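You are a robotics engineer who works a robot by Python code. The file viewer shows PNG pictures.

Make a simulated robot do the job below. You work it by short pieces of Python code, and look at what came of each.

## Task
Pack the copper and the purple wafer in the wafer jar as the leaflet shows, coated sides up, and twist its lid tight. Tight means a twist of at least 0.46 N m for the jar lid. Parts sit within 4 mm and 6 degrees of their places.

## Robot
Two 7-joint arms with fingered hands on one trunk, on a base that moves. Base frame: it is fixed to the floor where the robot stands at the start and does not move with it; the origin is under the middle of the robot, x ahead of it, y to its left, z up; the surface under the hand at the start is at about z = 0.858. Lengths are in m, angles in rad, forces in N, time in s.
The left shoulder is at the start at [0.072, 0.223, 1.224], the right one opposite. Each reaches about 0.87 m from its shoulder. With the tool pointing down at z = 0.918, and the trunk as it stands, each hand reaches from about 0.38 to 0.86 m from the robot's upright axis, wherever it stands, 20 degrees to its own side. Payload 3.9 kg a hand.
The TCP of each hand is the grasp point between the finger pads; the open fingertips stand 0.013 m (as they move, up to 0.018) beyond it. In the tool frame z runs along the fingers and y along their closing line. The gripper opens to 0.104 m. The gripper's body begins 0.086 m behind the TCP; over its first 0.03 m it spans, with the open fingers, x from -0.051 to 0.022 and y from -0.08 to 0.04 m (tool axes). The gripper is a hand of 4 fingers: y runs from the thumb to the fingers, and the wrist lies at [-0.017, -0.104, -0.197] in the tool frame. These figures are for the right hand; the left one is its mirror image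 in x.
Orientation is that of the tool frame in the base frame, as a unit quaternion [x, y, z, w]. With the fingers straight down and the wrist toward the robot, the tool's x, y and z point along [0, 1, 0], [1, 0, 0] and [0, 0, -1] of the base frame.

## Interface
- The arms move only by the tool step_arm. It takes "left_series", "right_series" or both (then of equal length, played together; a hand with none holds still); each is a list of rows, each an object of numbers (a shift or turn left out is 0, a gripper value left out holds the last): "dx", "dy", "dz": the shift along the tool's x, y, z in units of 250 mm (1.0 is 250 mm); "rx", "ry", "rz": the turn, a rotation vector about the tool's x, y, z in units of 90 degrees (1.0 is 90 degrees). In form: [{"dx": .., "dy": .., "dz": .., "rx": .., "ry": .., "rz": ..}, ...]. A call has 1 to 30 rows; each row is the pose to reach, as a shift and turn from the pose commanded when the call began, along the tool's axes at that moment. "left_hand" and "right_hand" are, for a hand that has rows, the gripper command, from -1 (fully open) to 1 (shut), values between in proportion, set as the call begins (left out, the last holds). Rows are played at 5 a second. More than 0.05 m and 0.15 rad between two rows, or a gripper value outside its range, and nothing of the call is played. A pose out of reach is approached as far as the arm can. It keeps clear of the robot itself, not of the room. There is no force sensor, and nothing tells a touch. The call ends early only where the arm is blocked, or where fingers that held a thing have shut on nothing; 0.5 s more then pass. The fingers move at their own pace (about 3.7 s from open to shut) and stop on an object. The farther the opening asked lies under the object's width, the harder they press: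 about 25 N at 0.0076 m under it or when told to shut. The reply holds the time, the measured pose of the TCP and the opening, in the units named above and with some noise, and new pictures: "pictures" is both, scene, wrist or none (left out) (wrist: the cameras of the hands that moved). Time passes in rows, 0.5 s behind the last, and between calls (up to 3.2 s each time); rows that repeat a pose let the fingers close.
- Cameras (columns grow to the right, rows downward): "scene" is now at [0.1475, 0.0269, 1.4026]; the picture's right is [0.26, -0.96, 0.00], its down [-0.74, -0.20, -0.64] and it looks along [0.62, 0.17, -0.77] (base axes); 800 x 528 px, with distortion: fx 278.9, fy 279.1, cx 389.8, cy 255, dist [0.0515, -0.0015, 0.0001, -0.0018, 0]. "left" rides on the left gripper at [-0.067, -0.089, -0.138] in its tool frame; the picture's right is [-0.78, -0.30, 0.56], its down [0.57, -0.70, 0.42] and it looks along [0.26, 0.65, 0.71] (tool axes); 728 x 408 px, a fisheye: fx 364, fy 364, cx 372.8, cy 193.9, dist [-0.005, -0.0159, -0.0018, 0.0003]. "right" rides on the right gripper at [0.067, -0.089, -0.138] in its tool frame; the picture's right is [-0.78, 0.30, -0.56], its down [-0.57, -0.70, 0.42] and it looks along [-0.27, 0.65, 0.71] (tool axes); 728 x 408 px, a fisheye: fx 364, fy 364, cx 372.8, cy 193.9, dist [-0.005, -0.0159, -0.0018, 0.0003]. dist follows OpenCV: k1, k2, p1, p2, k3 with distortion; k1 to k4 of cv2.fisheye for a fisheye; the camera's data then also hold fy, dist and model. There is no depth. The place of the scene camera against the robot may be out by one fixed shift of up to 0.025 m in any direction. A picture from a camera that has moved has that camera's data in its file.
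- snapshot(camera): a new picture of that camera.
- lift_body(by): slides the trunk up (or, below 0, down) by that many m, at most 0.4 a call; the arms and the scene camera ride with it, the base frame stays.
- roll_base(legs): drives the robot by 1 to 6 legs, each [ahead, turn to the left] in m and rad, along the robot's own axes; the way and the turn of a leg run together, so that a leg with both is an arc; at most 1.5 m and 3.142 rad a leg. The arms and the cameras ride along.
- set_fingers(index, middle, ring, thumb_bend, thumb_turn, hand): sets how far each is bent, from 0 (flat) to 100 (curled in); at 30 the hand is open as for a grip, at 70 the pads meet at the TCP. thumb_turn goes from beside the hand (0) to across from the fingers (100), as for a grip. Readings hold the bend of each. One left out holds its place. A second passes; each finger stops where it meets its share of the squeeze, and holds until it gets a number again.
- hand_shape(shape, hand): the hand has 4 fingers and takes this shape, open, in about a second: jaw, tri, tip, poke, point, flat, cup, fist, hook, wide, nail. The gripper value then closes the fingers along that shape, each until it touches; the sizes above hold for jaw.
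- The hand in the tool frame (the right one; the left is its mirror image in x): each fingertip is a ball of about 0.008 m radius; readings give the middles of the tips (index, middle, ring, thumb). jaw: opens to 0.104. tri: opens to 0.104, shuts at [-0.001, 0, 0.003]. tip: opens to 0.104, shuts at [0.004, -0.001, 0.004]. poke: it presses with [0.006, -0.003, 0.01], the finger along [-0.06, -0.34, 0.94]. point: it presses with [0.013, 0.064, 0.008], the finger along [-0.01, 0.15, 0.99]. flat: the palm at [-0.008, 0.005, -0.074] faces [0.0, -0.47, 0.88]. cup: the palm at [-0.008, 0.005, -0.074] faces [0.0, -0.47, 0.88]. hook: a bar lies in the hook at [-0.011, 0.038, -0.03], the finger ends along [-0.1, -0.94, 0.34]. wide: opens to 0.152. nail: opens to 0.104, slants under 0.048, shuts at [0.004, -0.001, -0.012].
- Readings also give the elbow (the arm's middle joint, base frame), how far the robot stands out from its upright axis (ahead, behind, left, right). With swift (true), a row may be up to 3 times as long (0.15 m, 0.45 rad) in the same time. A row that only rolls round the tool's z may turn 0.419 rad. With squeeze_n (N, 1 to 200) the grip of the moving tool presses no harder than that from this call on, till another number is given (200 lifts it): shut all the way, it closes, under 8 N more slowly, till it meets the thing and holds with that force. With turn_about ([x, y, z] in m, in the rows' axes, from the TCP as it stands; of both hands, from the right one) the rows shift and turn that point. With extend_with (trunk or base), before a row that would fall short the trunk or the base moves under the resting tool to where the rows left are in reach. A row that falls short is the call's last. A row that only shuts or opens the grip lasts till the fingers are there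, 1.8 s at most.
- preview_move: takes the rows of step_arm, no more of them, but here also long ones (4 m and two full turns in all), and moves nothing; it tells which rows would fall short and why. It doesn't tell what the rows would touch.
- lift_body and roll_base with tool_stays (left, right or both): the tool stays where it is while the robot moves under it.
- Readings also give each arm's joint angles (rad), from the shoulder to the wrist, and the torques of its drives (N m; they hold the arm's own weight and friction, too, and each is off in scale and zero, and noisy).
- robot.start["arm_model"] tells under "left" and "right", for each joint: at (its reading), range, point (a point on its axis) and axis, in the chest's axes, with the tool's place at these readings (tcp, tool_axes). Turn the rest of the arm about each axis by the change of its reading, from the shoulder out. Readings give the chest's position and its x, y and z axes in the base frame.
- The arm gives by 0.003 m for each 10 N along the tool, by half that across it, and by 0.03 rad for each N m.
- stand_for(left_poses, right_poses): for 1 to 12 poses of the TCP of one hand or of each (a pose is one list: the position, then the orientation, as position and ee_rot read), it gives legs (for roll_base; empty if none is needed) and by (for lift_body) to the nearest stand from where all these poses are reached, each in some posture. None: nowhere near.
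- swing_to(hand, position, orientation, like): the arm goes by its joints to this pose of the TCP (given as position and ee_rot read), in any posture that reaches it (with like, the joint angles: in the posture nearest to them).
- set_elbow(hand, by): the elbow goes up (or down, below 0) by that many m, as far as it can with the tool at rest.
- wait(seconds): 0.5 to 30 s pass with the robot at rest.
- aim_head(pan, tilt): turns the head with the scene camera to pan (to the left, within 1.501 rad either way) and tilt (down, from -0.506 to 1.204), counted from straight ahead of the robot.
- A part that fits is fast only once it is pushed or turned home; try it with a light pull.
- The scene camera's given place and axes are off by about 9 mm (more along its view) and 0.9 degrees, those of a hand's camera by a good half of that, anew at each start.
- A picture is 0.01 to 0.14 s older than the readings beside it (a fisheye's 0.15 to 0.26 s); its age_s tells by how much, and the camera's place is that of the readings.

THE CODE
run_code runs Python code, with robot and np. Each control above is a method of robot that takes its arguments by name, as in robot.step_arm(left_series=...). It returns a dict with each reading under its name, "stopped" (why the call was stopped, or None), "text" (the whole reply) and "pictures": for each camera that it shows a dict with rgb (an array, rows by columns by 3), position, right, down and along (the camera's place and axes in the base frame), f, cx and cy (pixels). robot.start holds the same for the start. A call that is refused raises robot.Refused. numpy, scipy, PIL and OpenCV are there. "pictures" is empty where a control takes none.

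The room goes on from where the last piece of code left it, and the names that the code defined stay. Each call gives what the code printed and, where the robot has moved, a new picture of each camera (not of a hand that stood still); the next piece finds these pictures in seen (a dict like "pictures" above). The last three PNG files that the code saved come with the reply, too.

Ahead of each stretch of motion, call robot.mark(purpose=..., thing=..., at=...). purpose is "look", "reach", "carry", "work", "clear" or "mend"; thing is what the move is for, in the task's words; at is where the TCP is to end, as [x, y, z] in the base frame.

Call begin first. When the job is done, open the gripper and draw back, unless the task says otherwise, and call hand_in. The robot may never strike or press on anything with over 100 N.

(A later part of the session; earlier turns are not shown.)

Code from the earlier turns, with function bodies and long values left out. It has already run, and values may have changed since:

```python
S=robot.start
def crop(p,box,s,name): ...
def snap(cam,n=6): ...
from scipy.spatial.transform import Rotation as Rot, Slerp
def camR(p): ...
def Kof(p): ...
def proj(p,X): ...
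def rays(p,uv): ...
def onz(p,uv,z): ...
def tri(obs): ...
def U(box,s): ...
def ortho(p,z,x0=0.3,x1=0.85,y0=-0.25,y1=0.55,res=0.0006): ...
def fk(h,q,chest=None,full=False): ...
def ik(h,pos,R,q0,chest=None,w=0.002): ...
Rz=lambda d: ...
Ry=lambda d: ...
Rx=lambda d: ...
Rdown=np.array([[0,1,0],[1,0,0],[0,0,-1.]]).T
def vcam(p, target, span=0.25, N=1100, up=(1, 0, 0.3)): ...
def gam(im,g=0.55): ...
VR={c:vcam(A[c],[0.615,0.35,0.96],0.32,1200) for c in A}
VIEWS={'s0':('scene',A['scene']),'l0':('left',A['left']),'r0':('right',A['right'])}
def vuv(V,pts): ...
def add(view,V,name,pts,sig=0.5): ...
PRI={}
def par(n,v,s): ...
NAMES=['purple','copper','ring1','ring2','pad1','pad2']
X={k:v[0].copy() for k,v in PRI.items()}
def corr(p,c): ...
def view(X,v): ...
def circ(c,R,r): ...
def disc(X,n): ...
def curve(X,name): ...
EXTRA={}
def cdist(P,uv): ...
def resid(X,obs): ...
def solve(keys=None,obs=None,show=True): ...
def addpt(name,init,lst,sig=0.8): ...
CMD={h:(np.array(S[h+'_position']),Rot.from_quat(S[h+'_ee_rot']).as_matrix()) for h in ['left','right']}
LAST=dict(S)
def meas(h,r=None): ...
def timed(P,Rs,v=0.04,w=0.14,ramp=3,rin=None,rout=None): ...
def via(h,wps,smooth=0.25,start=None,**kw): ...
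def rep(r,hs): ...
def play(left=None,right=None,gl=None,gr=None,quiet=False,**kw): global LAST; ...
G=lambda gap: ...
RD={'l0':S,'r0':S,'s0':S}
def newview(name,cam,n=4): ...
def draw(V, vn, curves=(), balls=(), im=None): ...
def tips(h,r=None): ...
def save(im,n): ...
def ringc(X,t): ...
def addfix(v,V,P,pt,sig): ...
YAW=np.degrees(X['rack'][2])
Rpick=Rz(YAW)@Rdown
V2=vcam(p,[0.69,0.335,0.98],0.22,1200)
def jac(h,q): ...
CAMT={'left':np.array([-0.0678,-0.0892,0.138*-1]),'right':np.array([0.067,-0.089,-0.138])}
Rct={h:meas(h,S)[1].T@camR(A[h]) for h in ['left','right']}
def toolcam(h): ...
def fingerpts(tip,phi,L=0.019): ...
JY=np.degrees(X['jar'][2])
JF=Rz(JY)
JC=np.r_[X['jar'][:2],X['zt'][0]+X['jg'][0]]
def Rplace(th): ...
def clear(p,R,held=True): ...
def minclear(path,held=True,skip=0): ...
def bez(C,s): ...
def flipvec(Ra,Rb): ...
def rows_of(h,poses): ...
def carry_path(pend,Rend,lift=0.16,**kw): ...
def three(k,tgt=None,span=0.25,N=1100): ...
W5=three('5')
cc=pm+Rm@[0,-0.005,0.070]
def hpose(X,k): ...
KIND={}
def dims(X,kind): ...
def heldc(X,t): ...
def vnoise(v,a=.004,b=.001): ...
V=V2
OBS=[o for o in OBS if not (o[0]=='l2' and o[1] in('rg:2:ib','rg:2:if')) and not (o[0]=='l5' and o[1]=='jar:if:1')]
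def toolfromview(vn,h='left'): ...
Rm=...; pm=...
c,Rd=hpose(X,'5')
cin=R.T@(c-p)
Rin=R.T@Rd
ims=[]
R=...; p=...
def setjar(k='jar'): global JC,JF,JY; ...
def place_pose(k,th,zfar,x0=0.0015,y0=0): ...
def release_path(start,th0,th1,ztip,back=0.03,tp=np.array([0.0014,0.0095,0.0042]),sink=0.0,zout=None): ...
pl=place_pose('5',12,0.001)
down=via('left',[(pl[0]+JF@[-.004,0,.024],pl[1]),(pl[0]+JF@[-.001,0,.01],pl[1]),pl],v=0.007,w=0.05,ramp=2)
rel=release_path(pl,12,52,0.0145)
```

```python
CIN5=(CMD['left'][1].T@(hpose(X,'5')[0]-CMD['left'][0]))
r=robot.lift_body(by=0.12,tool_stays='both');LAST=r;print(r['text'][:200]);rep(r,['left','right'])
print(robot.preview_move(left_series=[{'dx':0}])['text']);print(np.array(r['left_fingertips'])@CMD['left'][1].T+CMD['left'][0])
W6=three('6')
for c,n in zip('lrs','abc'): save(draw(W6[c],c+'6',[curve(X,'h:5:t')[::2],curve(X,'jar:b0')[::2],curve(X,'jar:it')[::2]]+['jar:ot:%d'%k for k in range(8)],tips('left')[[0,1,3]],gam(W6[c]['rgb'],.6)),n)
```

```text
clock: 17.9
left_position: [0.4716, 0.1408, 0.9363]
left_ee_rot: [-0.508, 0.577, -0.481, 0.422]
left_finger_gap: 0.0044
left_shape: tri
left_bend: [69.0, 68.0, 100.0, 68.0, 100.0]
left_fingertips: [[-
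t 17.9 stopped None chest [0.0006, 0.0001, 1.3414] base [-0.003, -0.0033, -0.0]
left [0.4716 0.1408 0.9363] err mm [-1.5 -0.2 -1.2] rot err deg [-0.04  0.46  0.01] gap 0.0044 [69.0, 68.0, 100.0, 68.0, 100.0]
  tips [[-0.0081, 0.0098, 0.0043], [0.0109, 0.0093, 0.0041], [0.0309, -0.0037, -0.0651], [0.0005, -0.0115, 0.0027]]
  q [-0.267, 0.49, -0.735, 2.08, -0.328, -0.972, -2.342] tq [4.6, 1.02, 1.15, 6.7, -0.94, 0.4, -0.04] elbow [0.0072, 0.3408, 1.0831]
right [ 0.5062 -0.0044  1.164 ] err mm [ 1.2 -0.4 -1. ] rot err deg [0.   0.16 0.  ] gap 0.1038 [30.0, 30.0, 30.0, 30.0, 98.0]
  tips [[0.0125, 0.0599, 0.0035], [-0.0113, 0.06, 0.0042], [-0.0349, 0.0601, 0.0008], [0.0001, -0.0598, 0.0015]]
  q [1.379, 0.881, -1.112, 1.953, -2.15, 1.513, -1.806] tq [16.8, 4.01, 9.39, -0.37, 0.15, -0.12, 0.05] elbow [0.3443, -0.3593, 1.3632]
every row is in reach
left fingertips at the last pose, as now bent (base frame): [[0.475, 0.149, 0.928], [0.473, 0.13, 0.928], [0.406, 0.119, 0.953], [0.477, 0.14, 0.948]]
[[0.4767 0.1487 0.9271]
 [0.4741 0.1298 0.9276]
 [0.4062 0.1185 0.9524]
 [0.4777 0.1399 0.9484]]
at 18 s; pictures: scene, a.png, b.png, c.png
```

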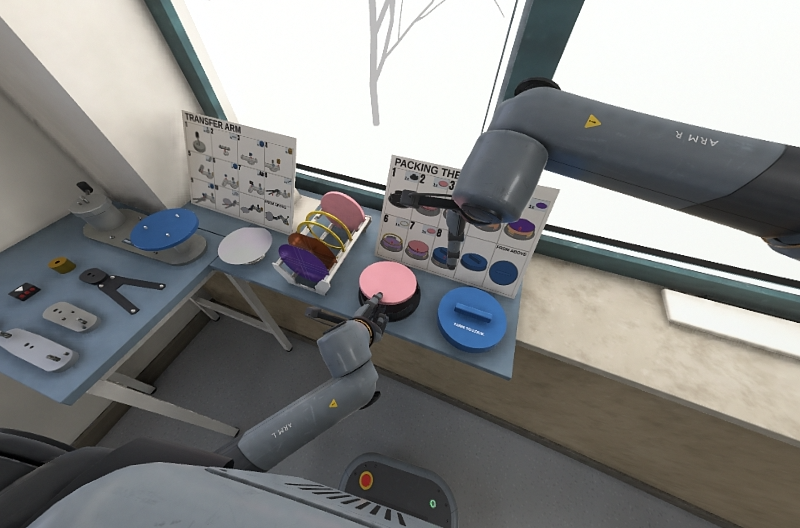

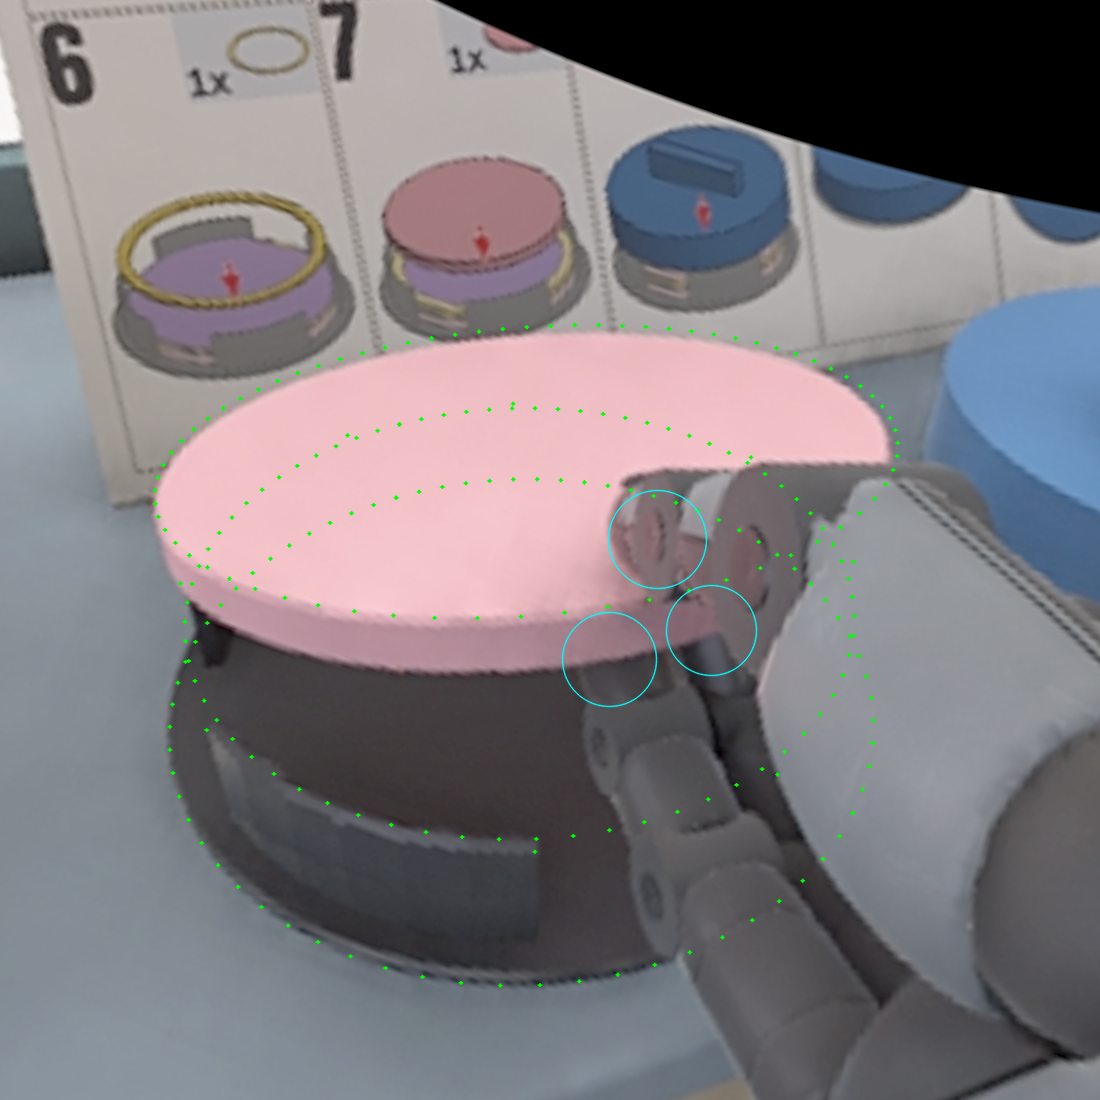

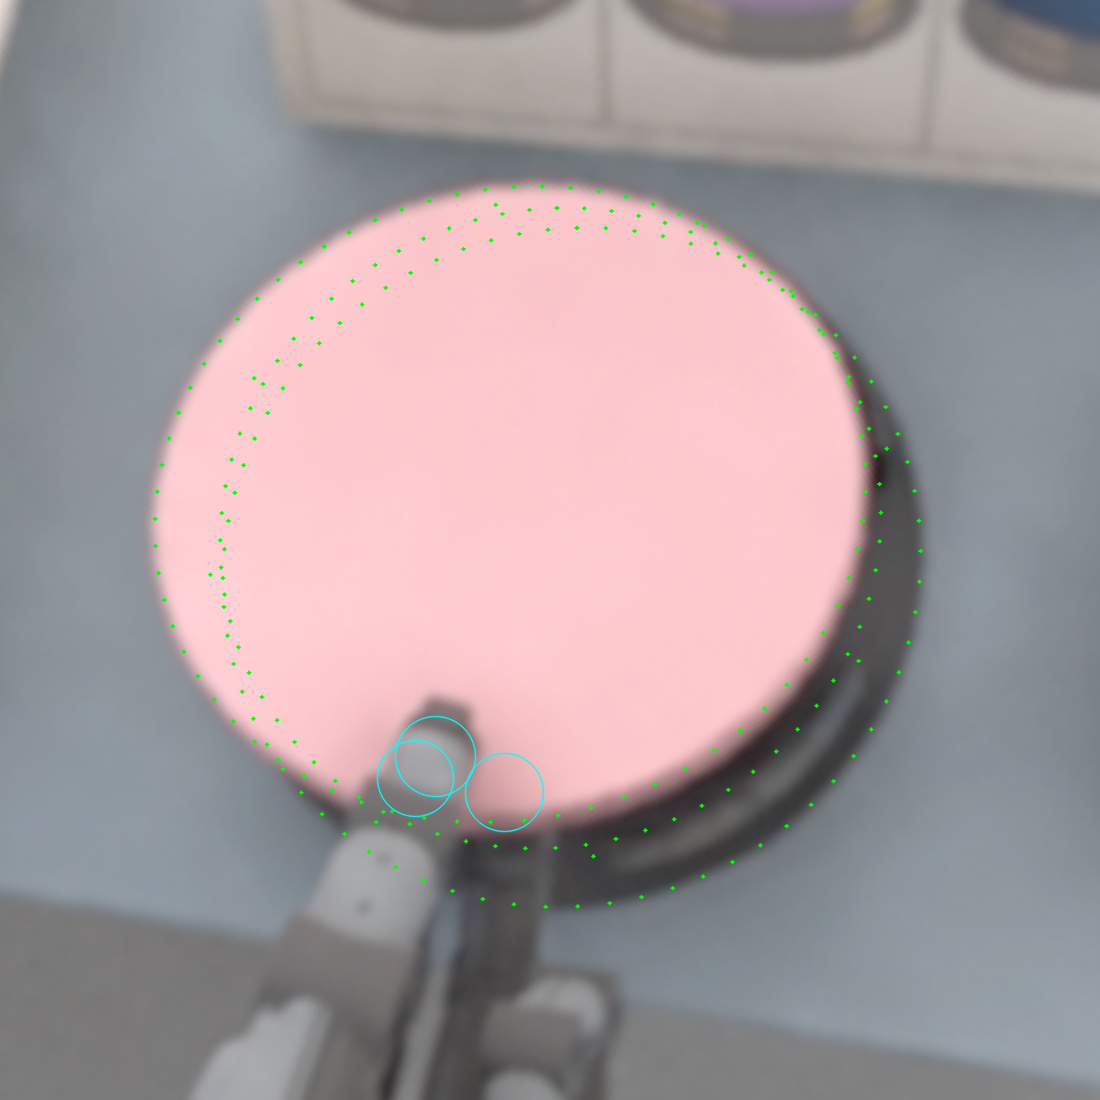

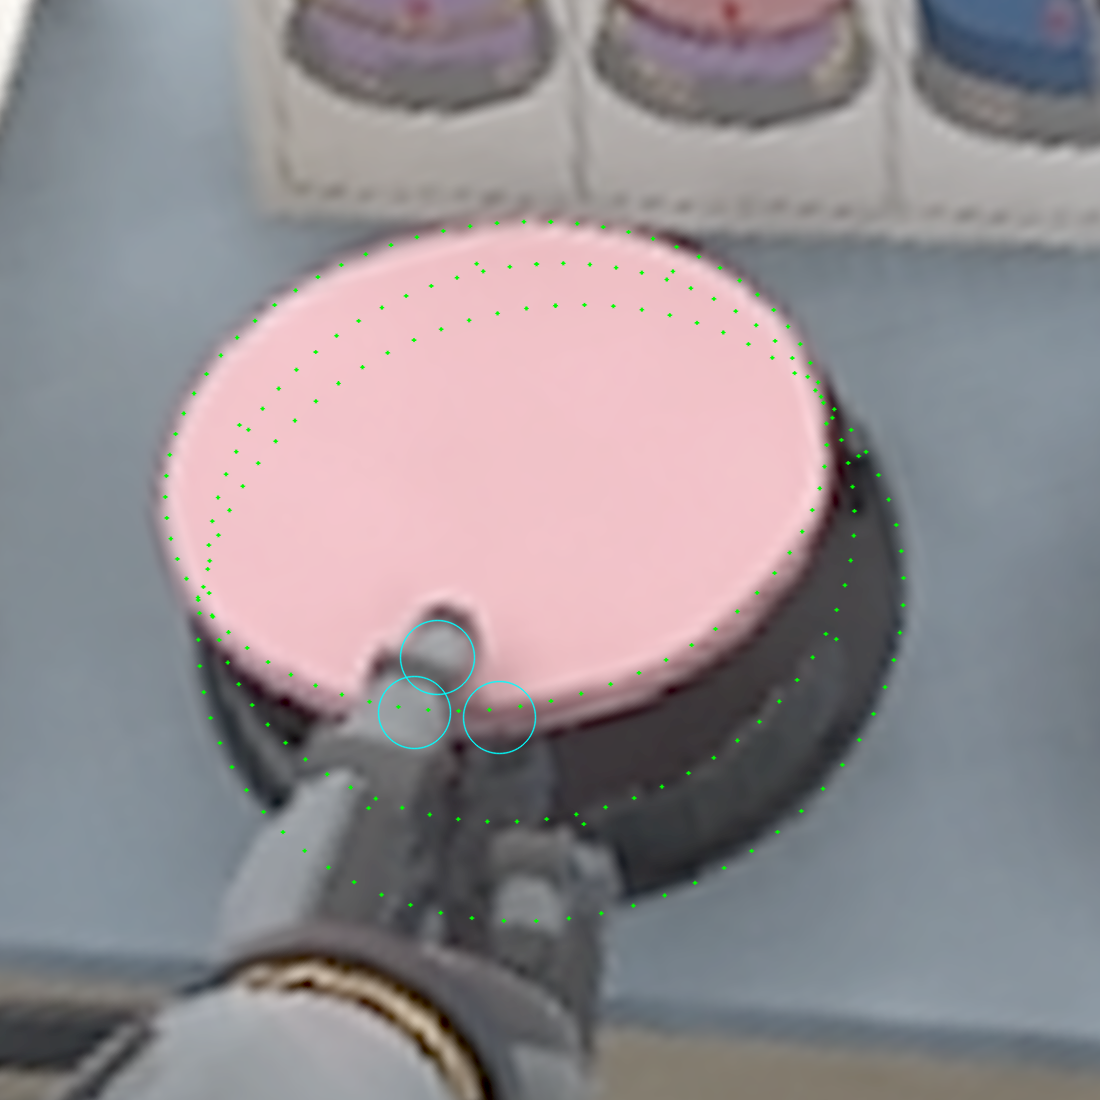

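```python
r=play(left=down)
def pred(k,cin=None):
    p,R=CMD['left'];r_,t=dims(X,KIND[k]);return circ(p+R@(cin+[0,-t/2,0]),R[:,[0,2,1]],r_)
def show3(k,extra=(),balls=True,**kw):
    W=three(k,**kw)
    for c,n in zip('lrs','abc'): save(draw(W[c],c+k,[e[::2] for e in extra]+[curve(X,'jar:b0')[::4]]+['jar:ot:%d'%j for j in range(8)],(np.array(LAST['left_fingertips'])@CMD['left'][1].T+CMD['left'][0])[[0,1,3]] if balls else [],gam(W[c]['rgb'],.6)),n)
    return W
W7=show3('7',[pred('5',CIN5)],tgt=JC+[-.012,0,.015],span=0.23)
```

```text
t 19.9 stopped None chest [-0.0005, 0.0003, 1.3402] base [-0.003, -0.0033, -0.0]
left [0.4797 0.1389 0.8981] err mm [-1.4 -0.4  2.2] rot err deg [-0.27 -0.3  -0.13] gap 0.004 [69.0, 69.0, 100.0, 68.0, 100.0]
  tips [[-0.0081, 0.0098, 0.0043], [0.0111, 0.0085, 0.0038], [0.0309, -0.0037, -0.0651], [0.0005, -0.0115, 0.0027]]
  q [-0.229, 0.468, -0.745, 1.948, -0.325, -0.908, -2.313] tq [4.31, 0.73, 0.26, 5.06, -0.38, 0.17, 0.01] elbow [0.0213, 0.3346, 1.0764]
at 20 s; pictures: scene, left, a.png, b.png, c.png
```

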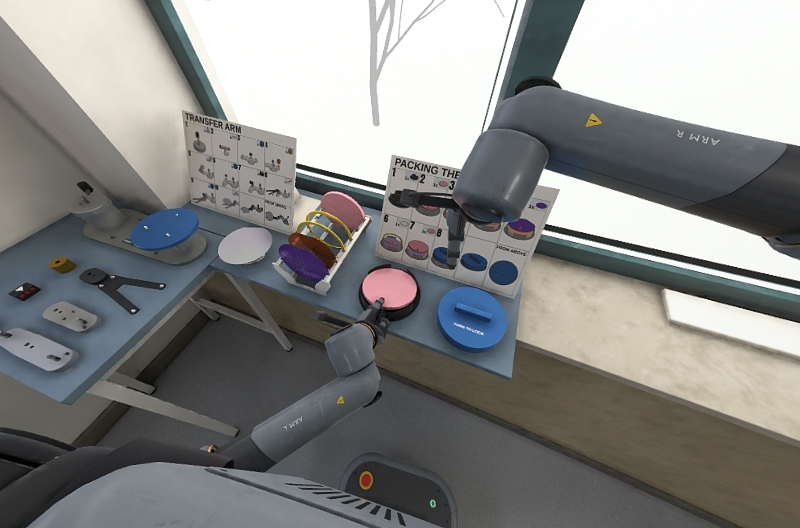

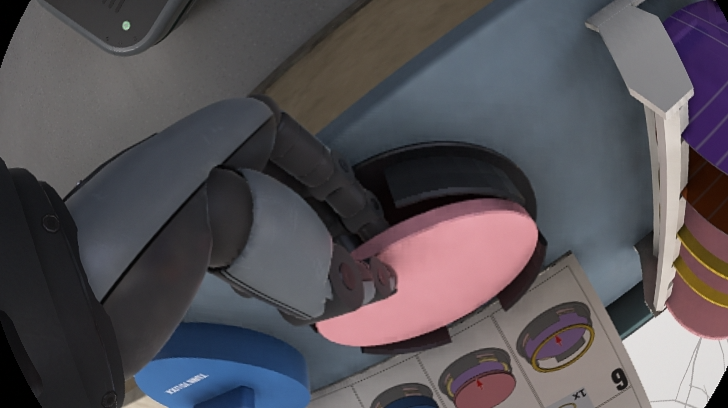

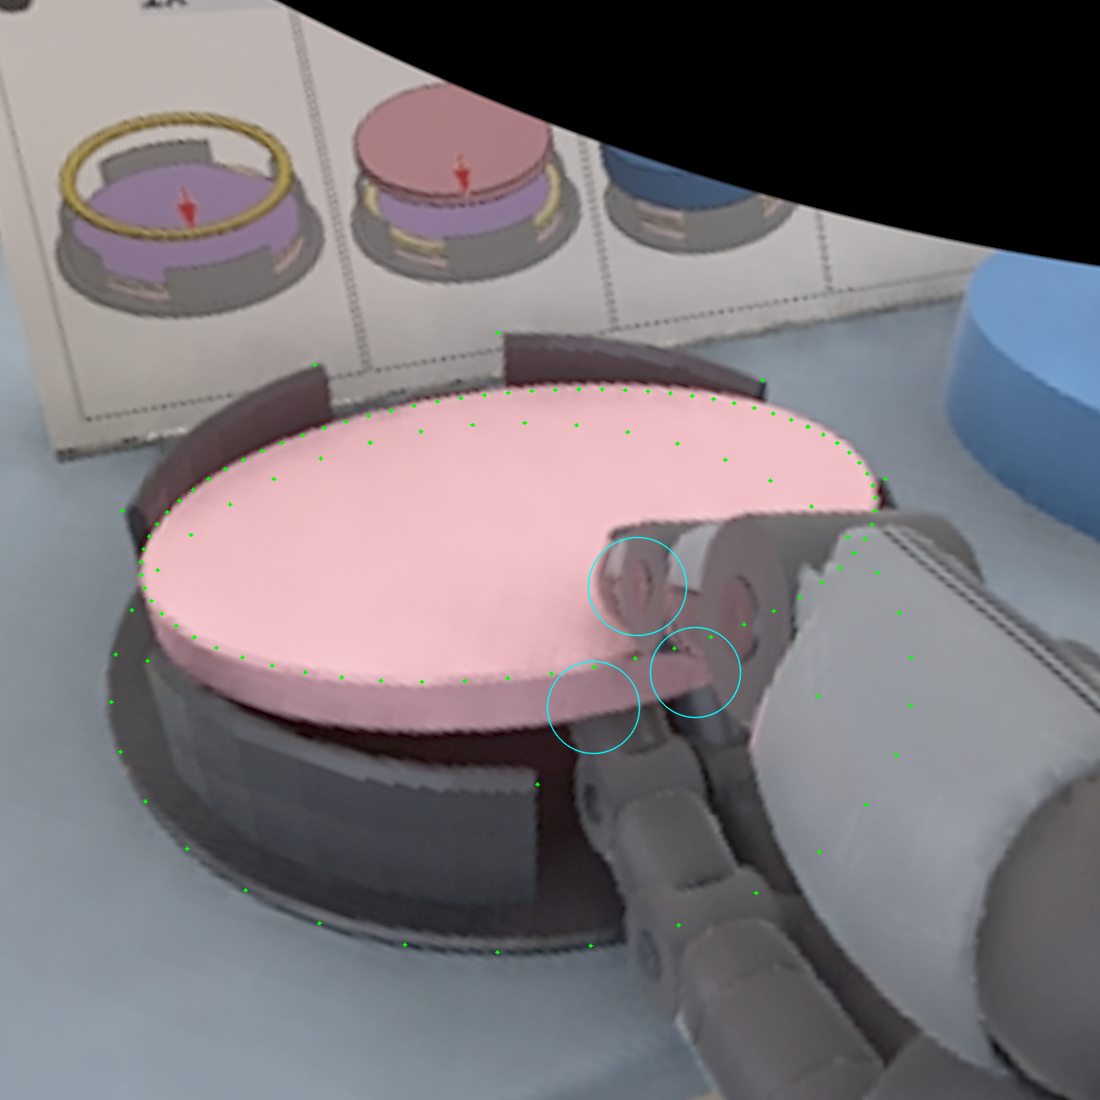

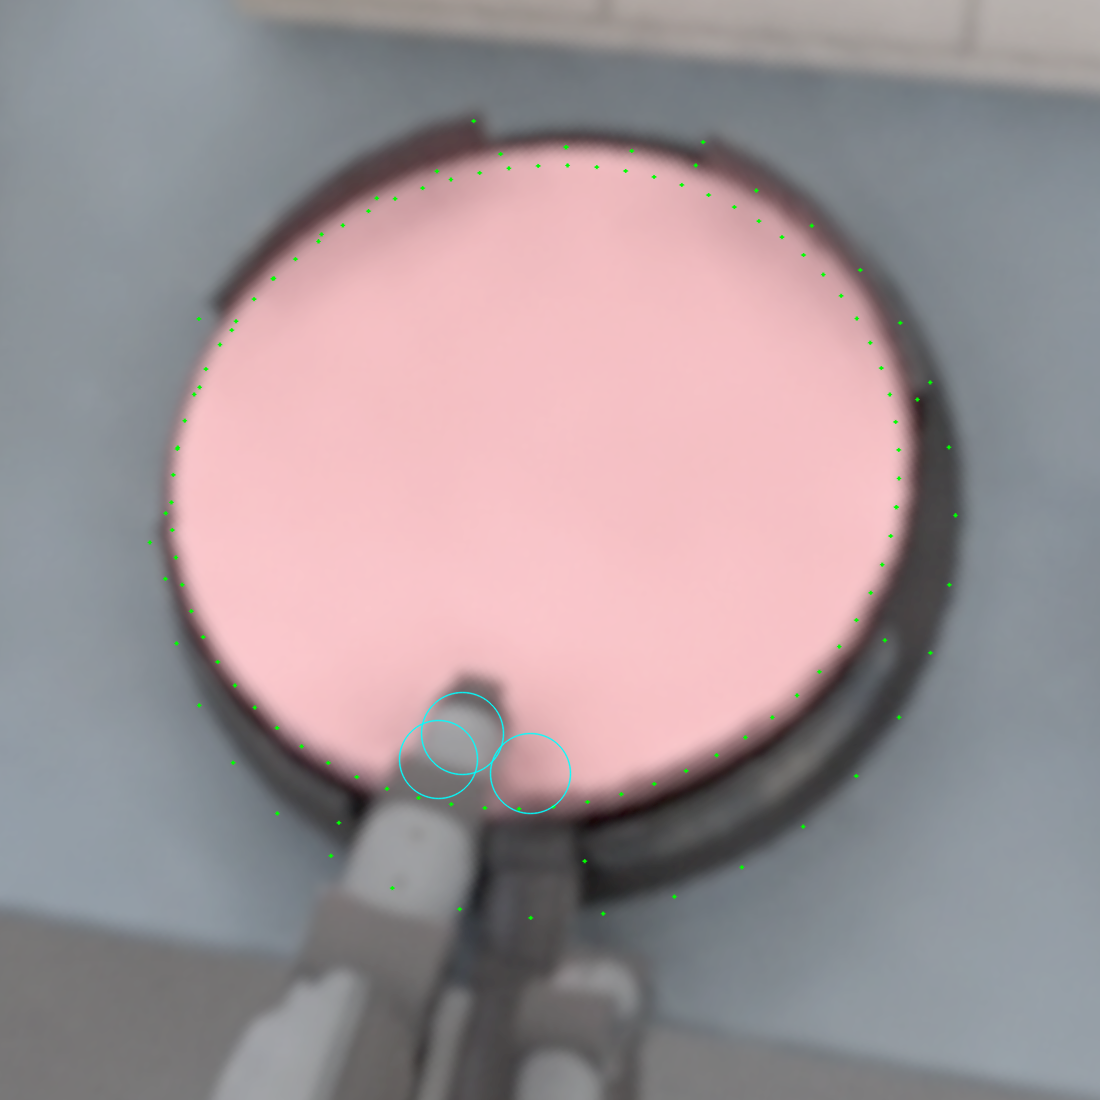

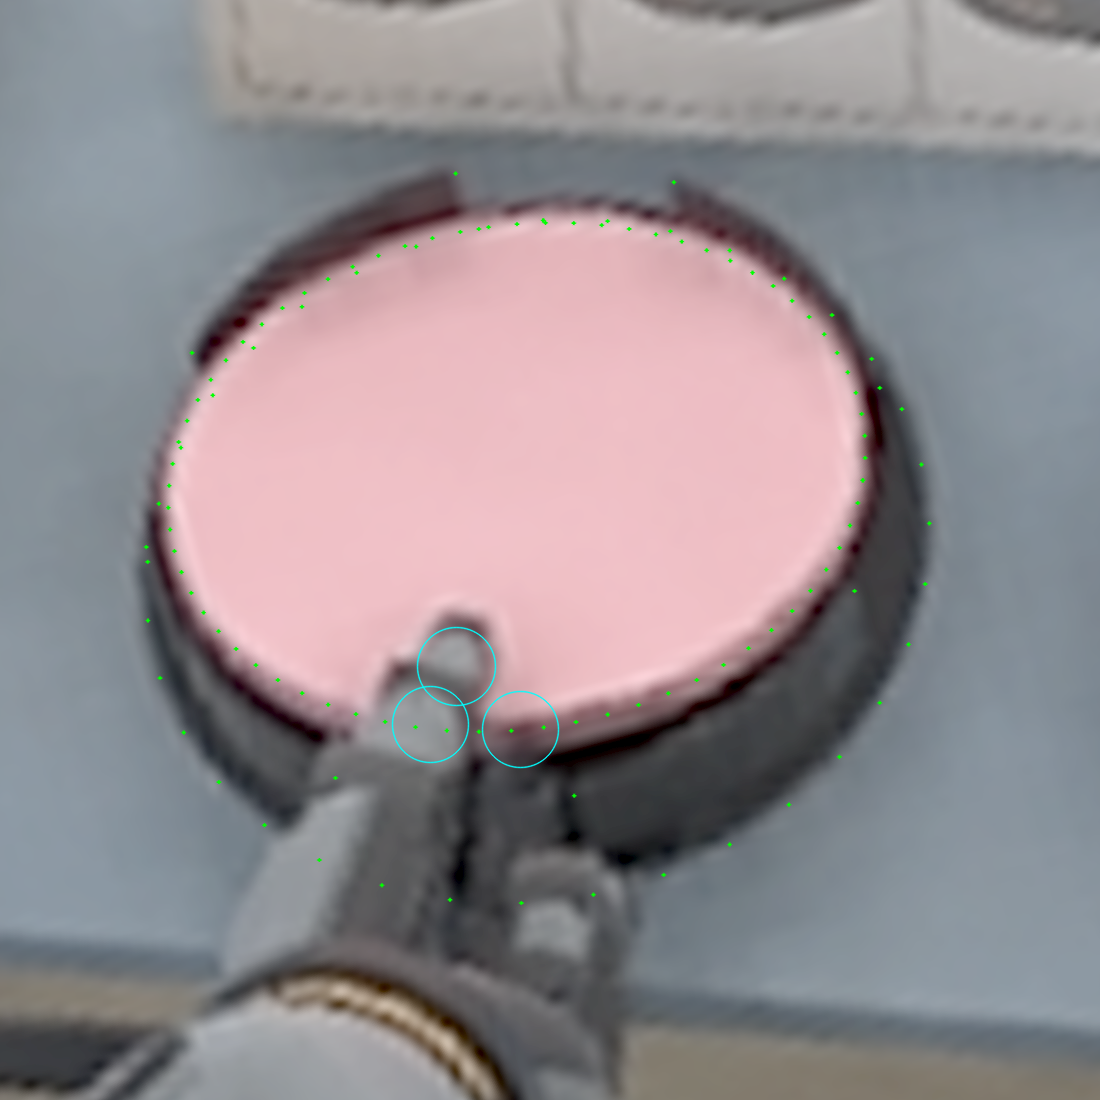

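```python
rel=release_path(pl,12,57,0.0155)
robot.mark(purpose='clear',thing='pink pad',at=list(map(float,rel[-1][0])))
r=robot.set_fingers(thumb_bend=47,hand='left');LAST=r;rep(r,['left'])
r=play(left=rel[:-8])
W8=show3('8',[],tgt=JC+[-.012,0,.015],span=0.23)
```

```text
t 21.1 stopped None chest [-0.0002, 0.0003, 1.3401] base [-0.003, -0.0033, -0.0]
left [0.4794 0.1396 0.8965] err mm [-1.7  0.3  0.6] rot err deg [-0.27  0.1   0.16] gap 0.0345 [70.0, 70.0, 100.0, 52.0, 100.0]
  tips [[-0.0078, 0.0097, 0.0026], [0.011, 0.0065, 0.0026], [0.0309, -0.0037, -0.0651], [0.0048, -0.0389, 0.0025]]
  q [-0.227, 0.463, -0.745, 1.946, -0.323, -0.916, -2.309] tq [4.85, 0.52, 0.9, 5.51, -0.67, 0.38, 0.02] elbow [0.0215, 0.334, 1.0783]
t 23.4 stopped None chest [0.0003, -0.0001, 1.3445] base [-0.003, -0.0033, -0.0]
left [0.4824 0.139  0.8879] err mm [-1.   0.   0.7] rot err deg [-0.11  0.22 -0.4 ] gap 0.0342 [70.0, 69.0, 100.0, 57.0, 100.0]
  tips [[-0.0078, 0.0097, 0.0026], [0.0108, 0.0093, 0.0041], [0.0309, -0.0037, -0.0651], [0.0046, -0.038, 0.0023]]
  q [0.209, 0.323, -0.613, 1.792, 0.435, -1.817, -2.539] tq [12.33, -0.29, 2.24, 5.43, -0.54, -0.1, 0.06] elbow [0.1576, 0.2967, 1.0759]
at 23 s; pictures: scene, left, a.png, b.png, c.png
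```

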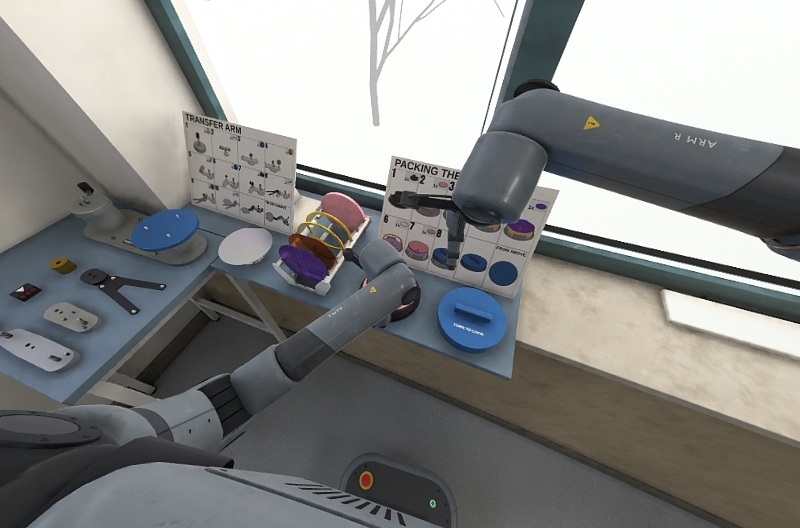

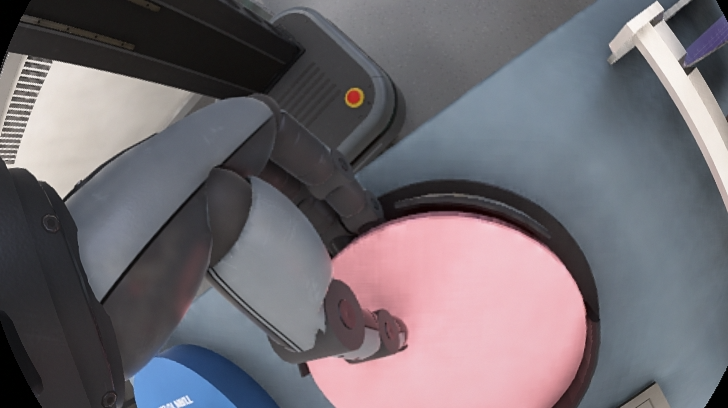

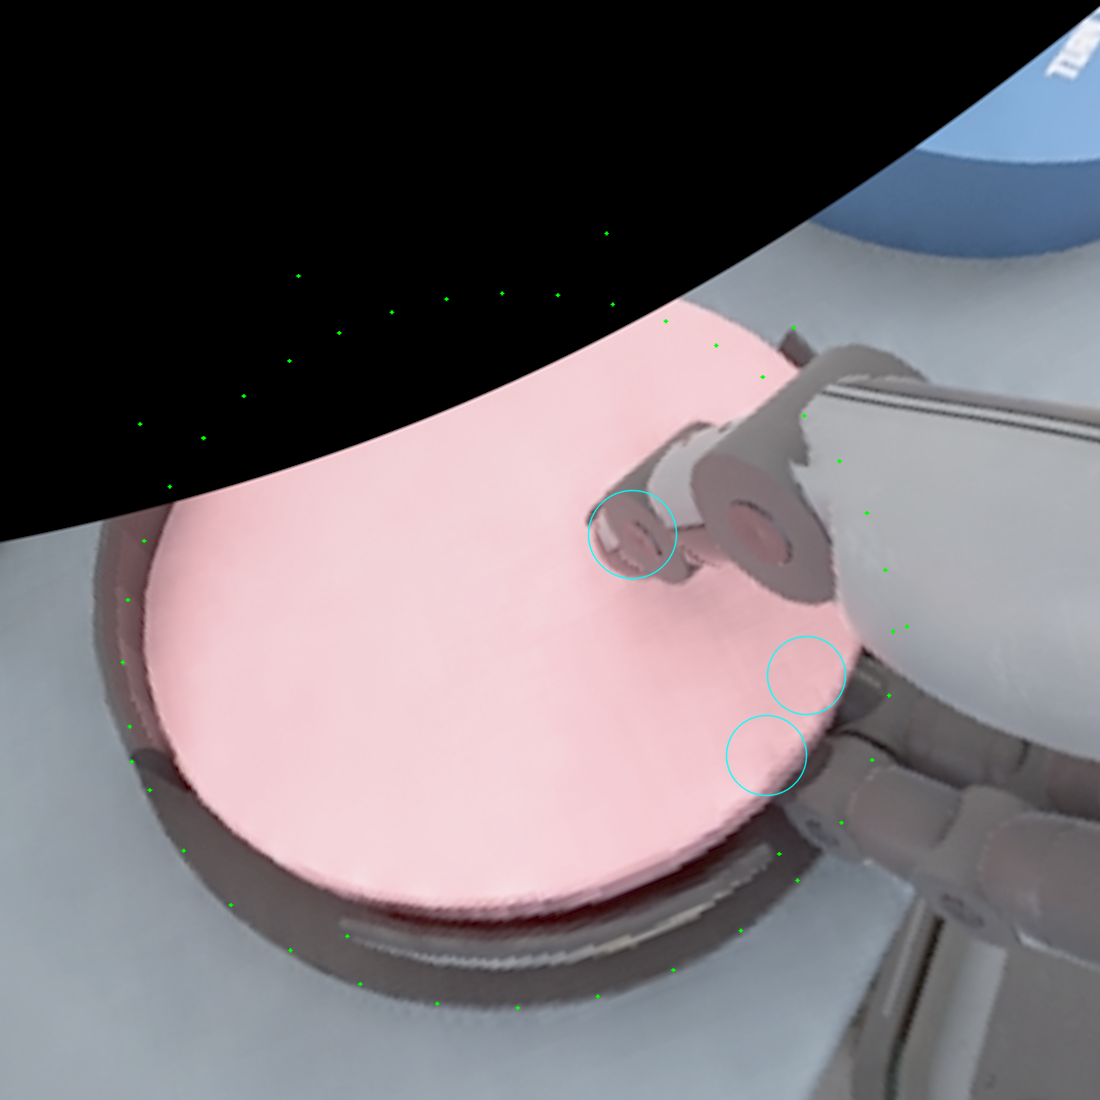

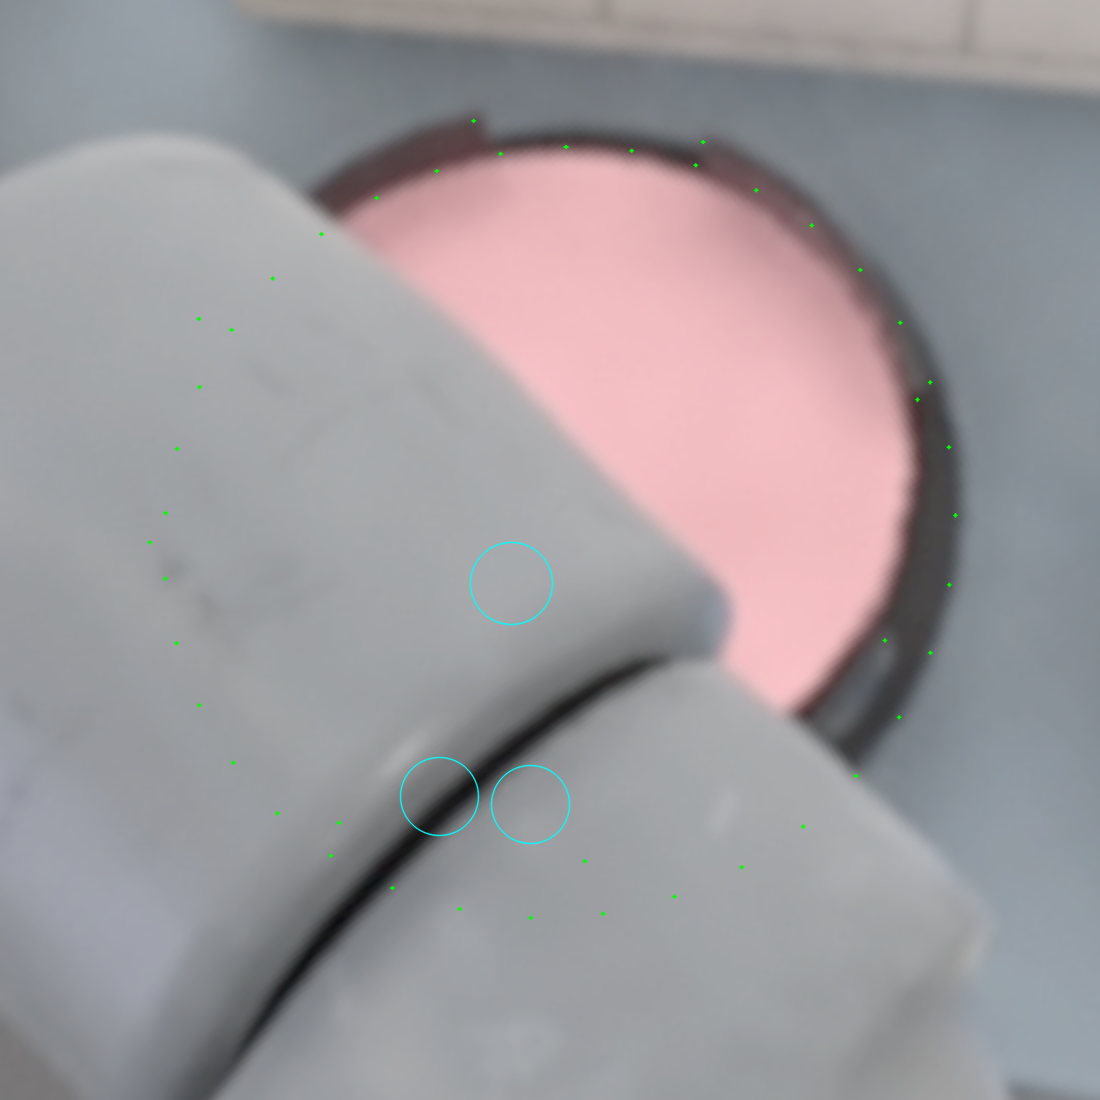

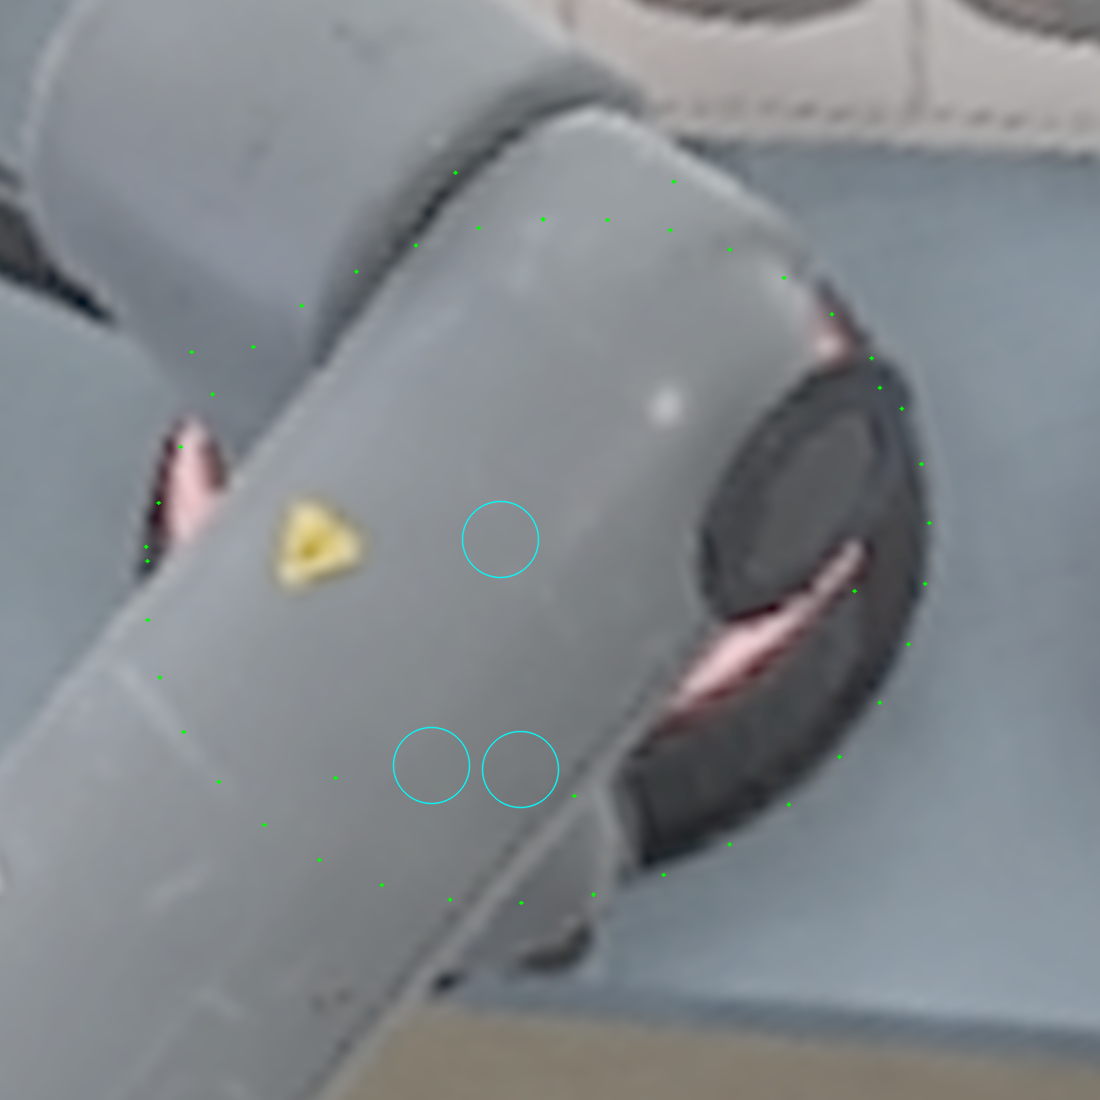

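```python
par('flat',0.0693,0.002)
def flatc(X,t):
    c,R=disc(X,t[1]);return c+X['flat'][0]*R[:,1]+np.outer(np.linspace(-.029,.029,15),R[:,0])
EXTRA['flat']=flatc
add('l0',VR['left'],'flat:purple',[(440,759),(560,773),(690,790)]);add('l0',VR['left'],'flat:copper',[(470,598),(590,610),(710,621)])
add('s0',VR['scene'],'flat:purple',[(340,791),(410,780),(480,770)]);add('s0',VR['scene'],'flat:copper',[(390,657),(450,647),(520,637)])
PRI['Rw']=(np.array([.075]),np.array([.0002]));PRI['Rp']=(np.array([.075]),np.array([.0003]))
for n in NAMES: par(n,[0,0,0,0,0],[.002,.0004,.0004,.03,.01])
# the pad as pinched in the rack (l2, s2) ties the hand camera to the rack's height
solve()
for n in NAMES: print(n,disc(X,n)[0],disc(X,n)[0]+0.0693*disc(X,n)[1][:,1])
TIPC=np.array([0.0012,0.0,0.0035])
def pick_pose(n,rad,tilt=6,off=-0.002):
    c,Rd=disc(X,n);R=Rz(YAW)@Ry(-tilt)@Rdown
    return c+rad*Rd[:,1]+Rz(YAW)@[off,0,0]-R@TIPC,R
def return_path(start,goal,th0,hov=0.04):
    p0,R0=start;pg,Rg=goal;Rm=Rplace(25);rv=flipvec(Rg,Rm);dv=Rot.from_matrix(Rm.T@R0).as_rotvec();P=[];Rs=[];ph=pg+[0,0,hov]
    for s in np.linspace(0,1,200):
        P.append(bez([p0,p0+[-.03,0,.05],[.45,.2,1.10],ph+[-.02,0,.07],ph],s))
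        u=np.clip((s-.04)/.92,0,1);u=0.6*u+0.4*u*u*(3-2*u);k=min(1,s/.5);k=k*k*(3-2*k)
        Rs.append(Rg@Rot.from_rotvec(rv*(1-u)).as_matrix()@Rot.from_rotvec(dv*(1-k)).as_matrix())
    return timed(P,Rs,v=0.04,w=0.145,rin=2,rout=1.5)
gp=pick_pose('copper',X['flat'][0]-0.0065)
ret=return_path(rel[-1],gp,57);print(len(ret),minclear(ret,False,2),gp[0])
print(robot.preview_move(left_series=rows_of('left',rel[-1:]+ret+[gp]))['text'])
ch=np.array(LAST['chest position']);qq=np.array(LAST['left_joint angles'])
for i,x in enumerate(ret):
    qq,e=ik('left',x[0],x[1],qq,ch)
    if i%3==0: print(qq,round(e,4))
```

```text
cam_left [-0.0091  0.0019 -0.0004 -0.0011  0.0026 -0.0001] +- [0.0036 0.0034 0.0035 0.0009 0.0009 0.0016]
cam_right [-0.0021 -0.0013 -0.0026  0.0013  0.002   0.0035] +- [0.0031 0.0034 0.0033 0.0014 0.0017 0.0018]
cam_scene [-0.0045  0.0064  0.0125  0.0031 -0.0033 -0.0189] +- [0.0037 0.0047 0.0032 0.0033 0.0027 0.0023]
zt [0.858] +- [0.0013]
jar [ 0.5435  0.131  -0.1232] +- [0.0013 0.0009 0.0038]
jg [0.0046 0.0872 0.0777 0.08   0.0321 0.4696] +- [0.0007 0.0003 0.0004 0.0004 0.0007 0.0028]
rack [ 0.5238  0.3618 -0.1224  0.0441] +- [0.0018 0.0007 0.0039 0.0005]
purple [-0.0003 -0.0002  0.      0.0112 -0.004 ] +- [0.0015 0.0003 0.0004 0.0042 0.0046]
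copper [-0.0002 -0.0001 -0.     -0.0172 -0.0039] +- [0.0011 0.0003 0.0004 0.0063 0.0053]
ring1 [ 0.      0.0001  0.0004 -0.004  -0.0116] +- [0.0009 0.0003 0.0004 0.0059 0.0053]
ring2 [ 0.0004  0.0001  0.0002 -0.0092  0.0018] +- [0.0009 0.0003 0.0004 0.0037 0.0042]
pad1 [ 0.0014  0.0002 -0.0005  0.009  -0.0072] +- [0.0012 0.0003 0.0004 0.004  0.0044]
pad2 [-0.0014 -0.0001 -0.0001  0.0465  0.0051] +- [0.0016 0.0004 0.0004 0.0129 0.0067]
zc [0.9438] +- [0.0012]
Rw [0.0749] +- [0.0002]
Rr [0.0713] +- [0.0003]
Rp [0.0748] +- [0.0002]
tp [0.0093] +- [0.0001]
edge [ 0.4413 -0.115 ] +- [0.0014 0.0067]
rg [0.0744 0.067  0.0042] +- [0.0004 0.004  0.0002]
h5 [ 0.5369  0.1322  0.9283  0.1764 -0.0009] +- [0.0013 0.0008 0.0013 0.0045 0.0055]
flat [0.0698] +- [0.0005]
rms 0.704963758335768
  bad l5 jar:of:1 [-1.4 -2.4]
purple [0.5235 0.3617 0.9438] [0.5243 0.3616 1.0131]
copper [0.5673 0.3564 0.9437] [0.5661 0.3565 1.013 ]
ring1 [0.6113 0.3511 0.9441] [0.611  0.3512 1.0134]
ring2 [0.6555 0.3457 0.944 ] [0.6549 0.3458 1.0132]
pad1 [0.7002 0.3403 0.9432] [0.7008 0.3403 1.0125]
pad2 [0.7411 0.335  0.9437] [0.7443 0.3346 1.0129]
24 {'rack': (np.float64(0.097), 23), 'discs': (np.float64(0.016), 23), 'leaf': (np.float64(0.184), 23), 'leaf2': (np.float64(0.177), 23), 'right': (np.float64(0.052), 2), 'jar': (np.float64(0.028), 2)} [0.5637 0.3556 1.0105]
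every row is in reach
left fingertips at the last pose, as now bent (base frame): [[0.571, 0.346, 1.009], [0.574, 0.365, 1.008], [0.556, 0.387, 1.075], [0.526, 0.365, 1.005]]
[ 0.0923  0.3522 -0.6074  1.9591  0.3983 -1.8405 -2.4983] 0.0
[-0.0931  0.2892 -0.4472  2.1854  0.3541 -1.7342 -2.3208] 0.0
[-0.2094  0.18   -0.3653  2.3165  0.2289 -1.6154 -2.1028] 0.0
[-0.2095  0.0374 -0.2924  2.3618  0.0927 -1.5869 -1.8387] 0.0
[-0.0826 -0.1042 -0.1217  2.3457  0.0614 -1.6609 -1.5793] 0.0
[ 0.1019 -0.189   0.112   2.2832  0.0772 -1.7217 -1.3163] 0.0
[ 0.2799 -0.2092  0.3366  2.1773  0.0763 -1.7232 -1.0338] 0.0
[ 0.414  -0.2032  0.5259  2.0361  0.0513 -1.6562 -0.7428] 0.0
at 23 s; pictures: scene
```

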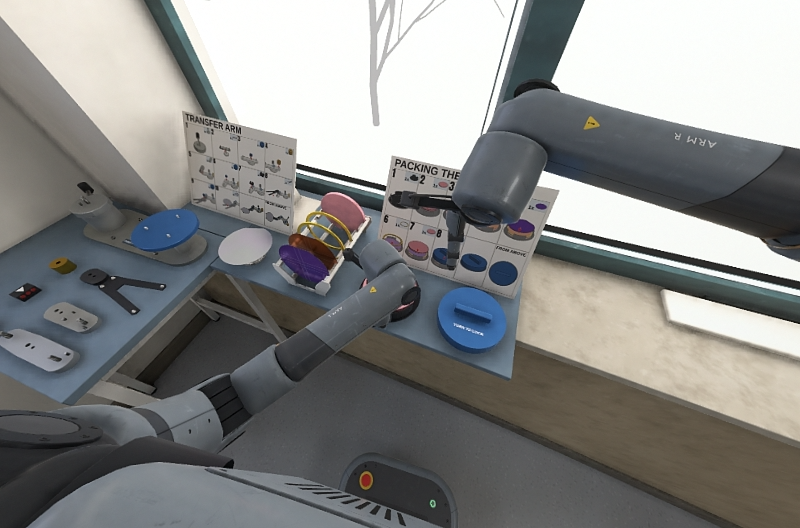

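```python
r=play(left=rel[-8:])
W9=show3('9',[circ(JC+[0,0,.0093],np.eye(3),.075)],tgt=JC+[-.012,0,.015],span=0.23)
```

```text
t 25.2 stopped None chest [0.0004, -0.0001, 1.3446] base [-0.003, -0.0033, -0.0]
left [0.4523 0.1426 0.8867] err mm [-1.4 -0.1 -0.5] rot err deg [-0.06  0.17 -0.29] gap 0.0342 [70.0, 69.0, 100.0, 57.0, 100.0]
  tips [[-0.0078, 0.0097, 0.0026], [0.0108, 0.0093, 0.0041], [0.0309, -0.0037, -0.0651], [0.0046, -0.038, 0.0023]]
  q [0.119, 0.34, -0.621, 1.894, 0.396, -1.831, -2.531] tq [11.24, 0.1, 1.8, 5.78, -0.65, 0.02, 0.06] elbow [0.1301, 0.3028, 1.0729]
at 25 s; pictures: scene, left, a.png, b.png, c.png
```

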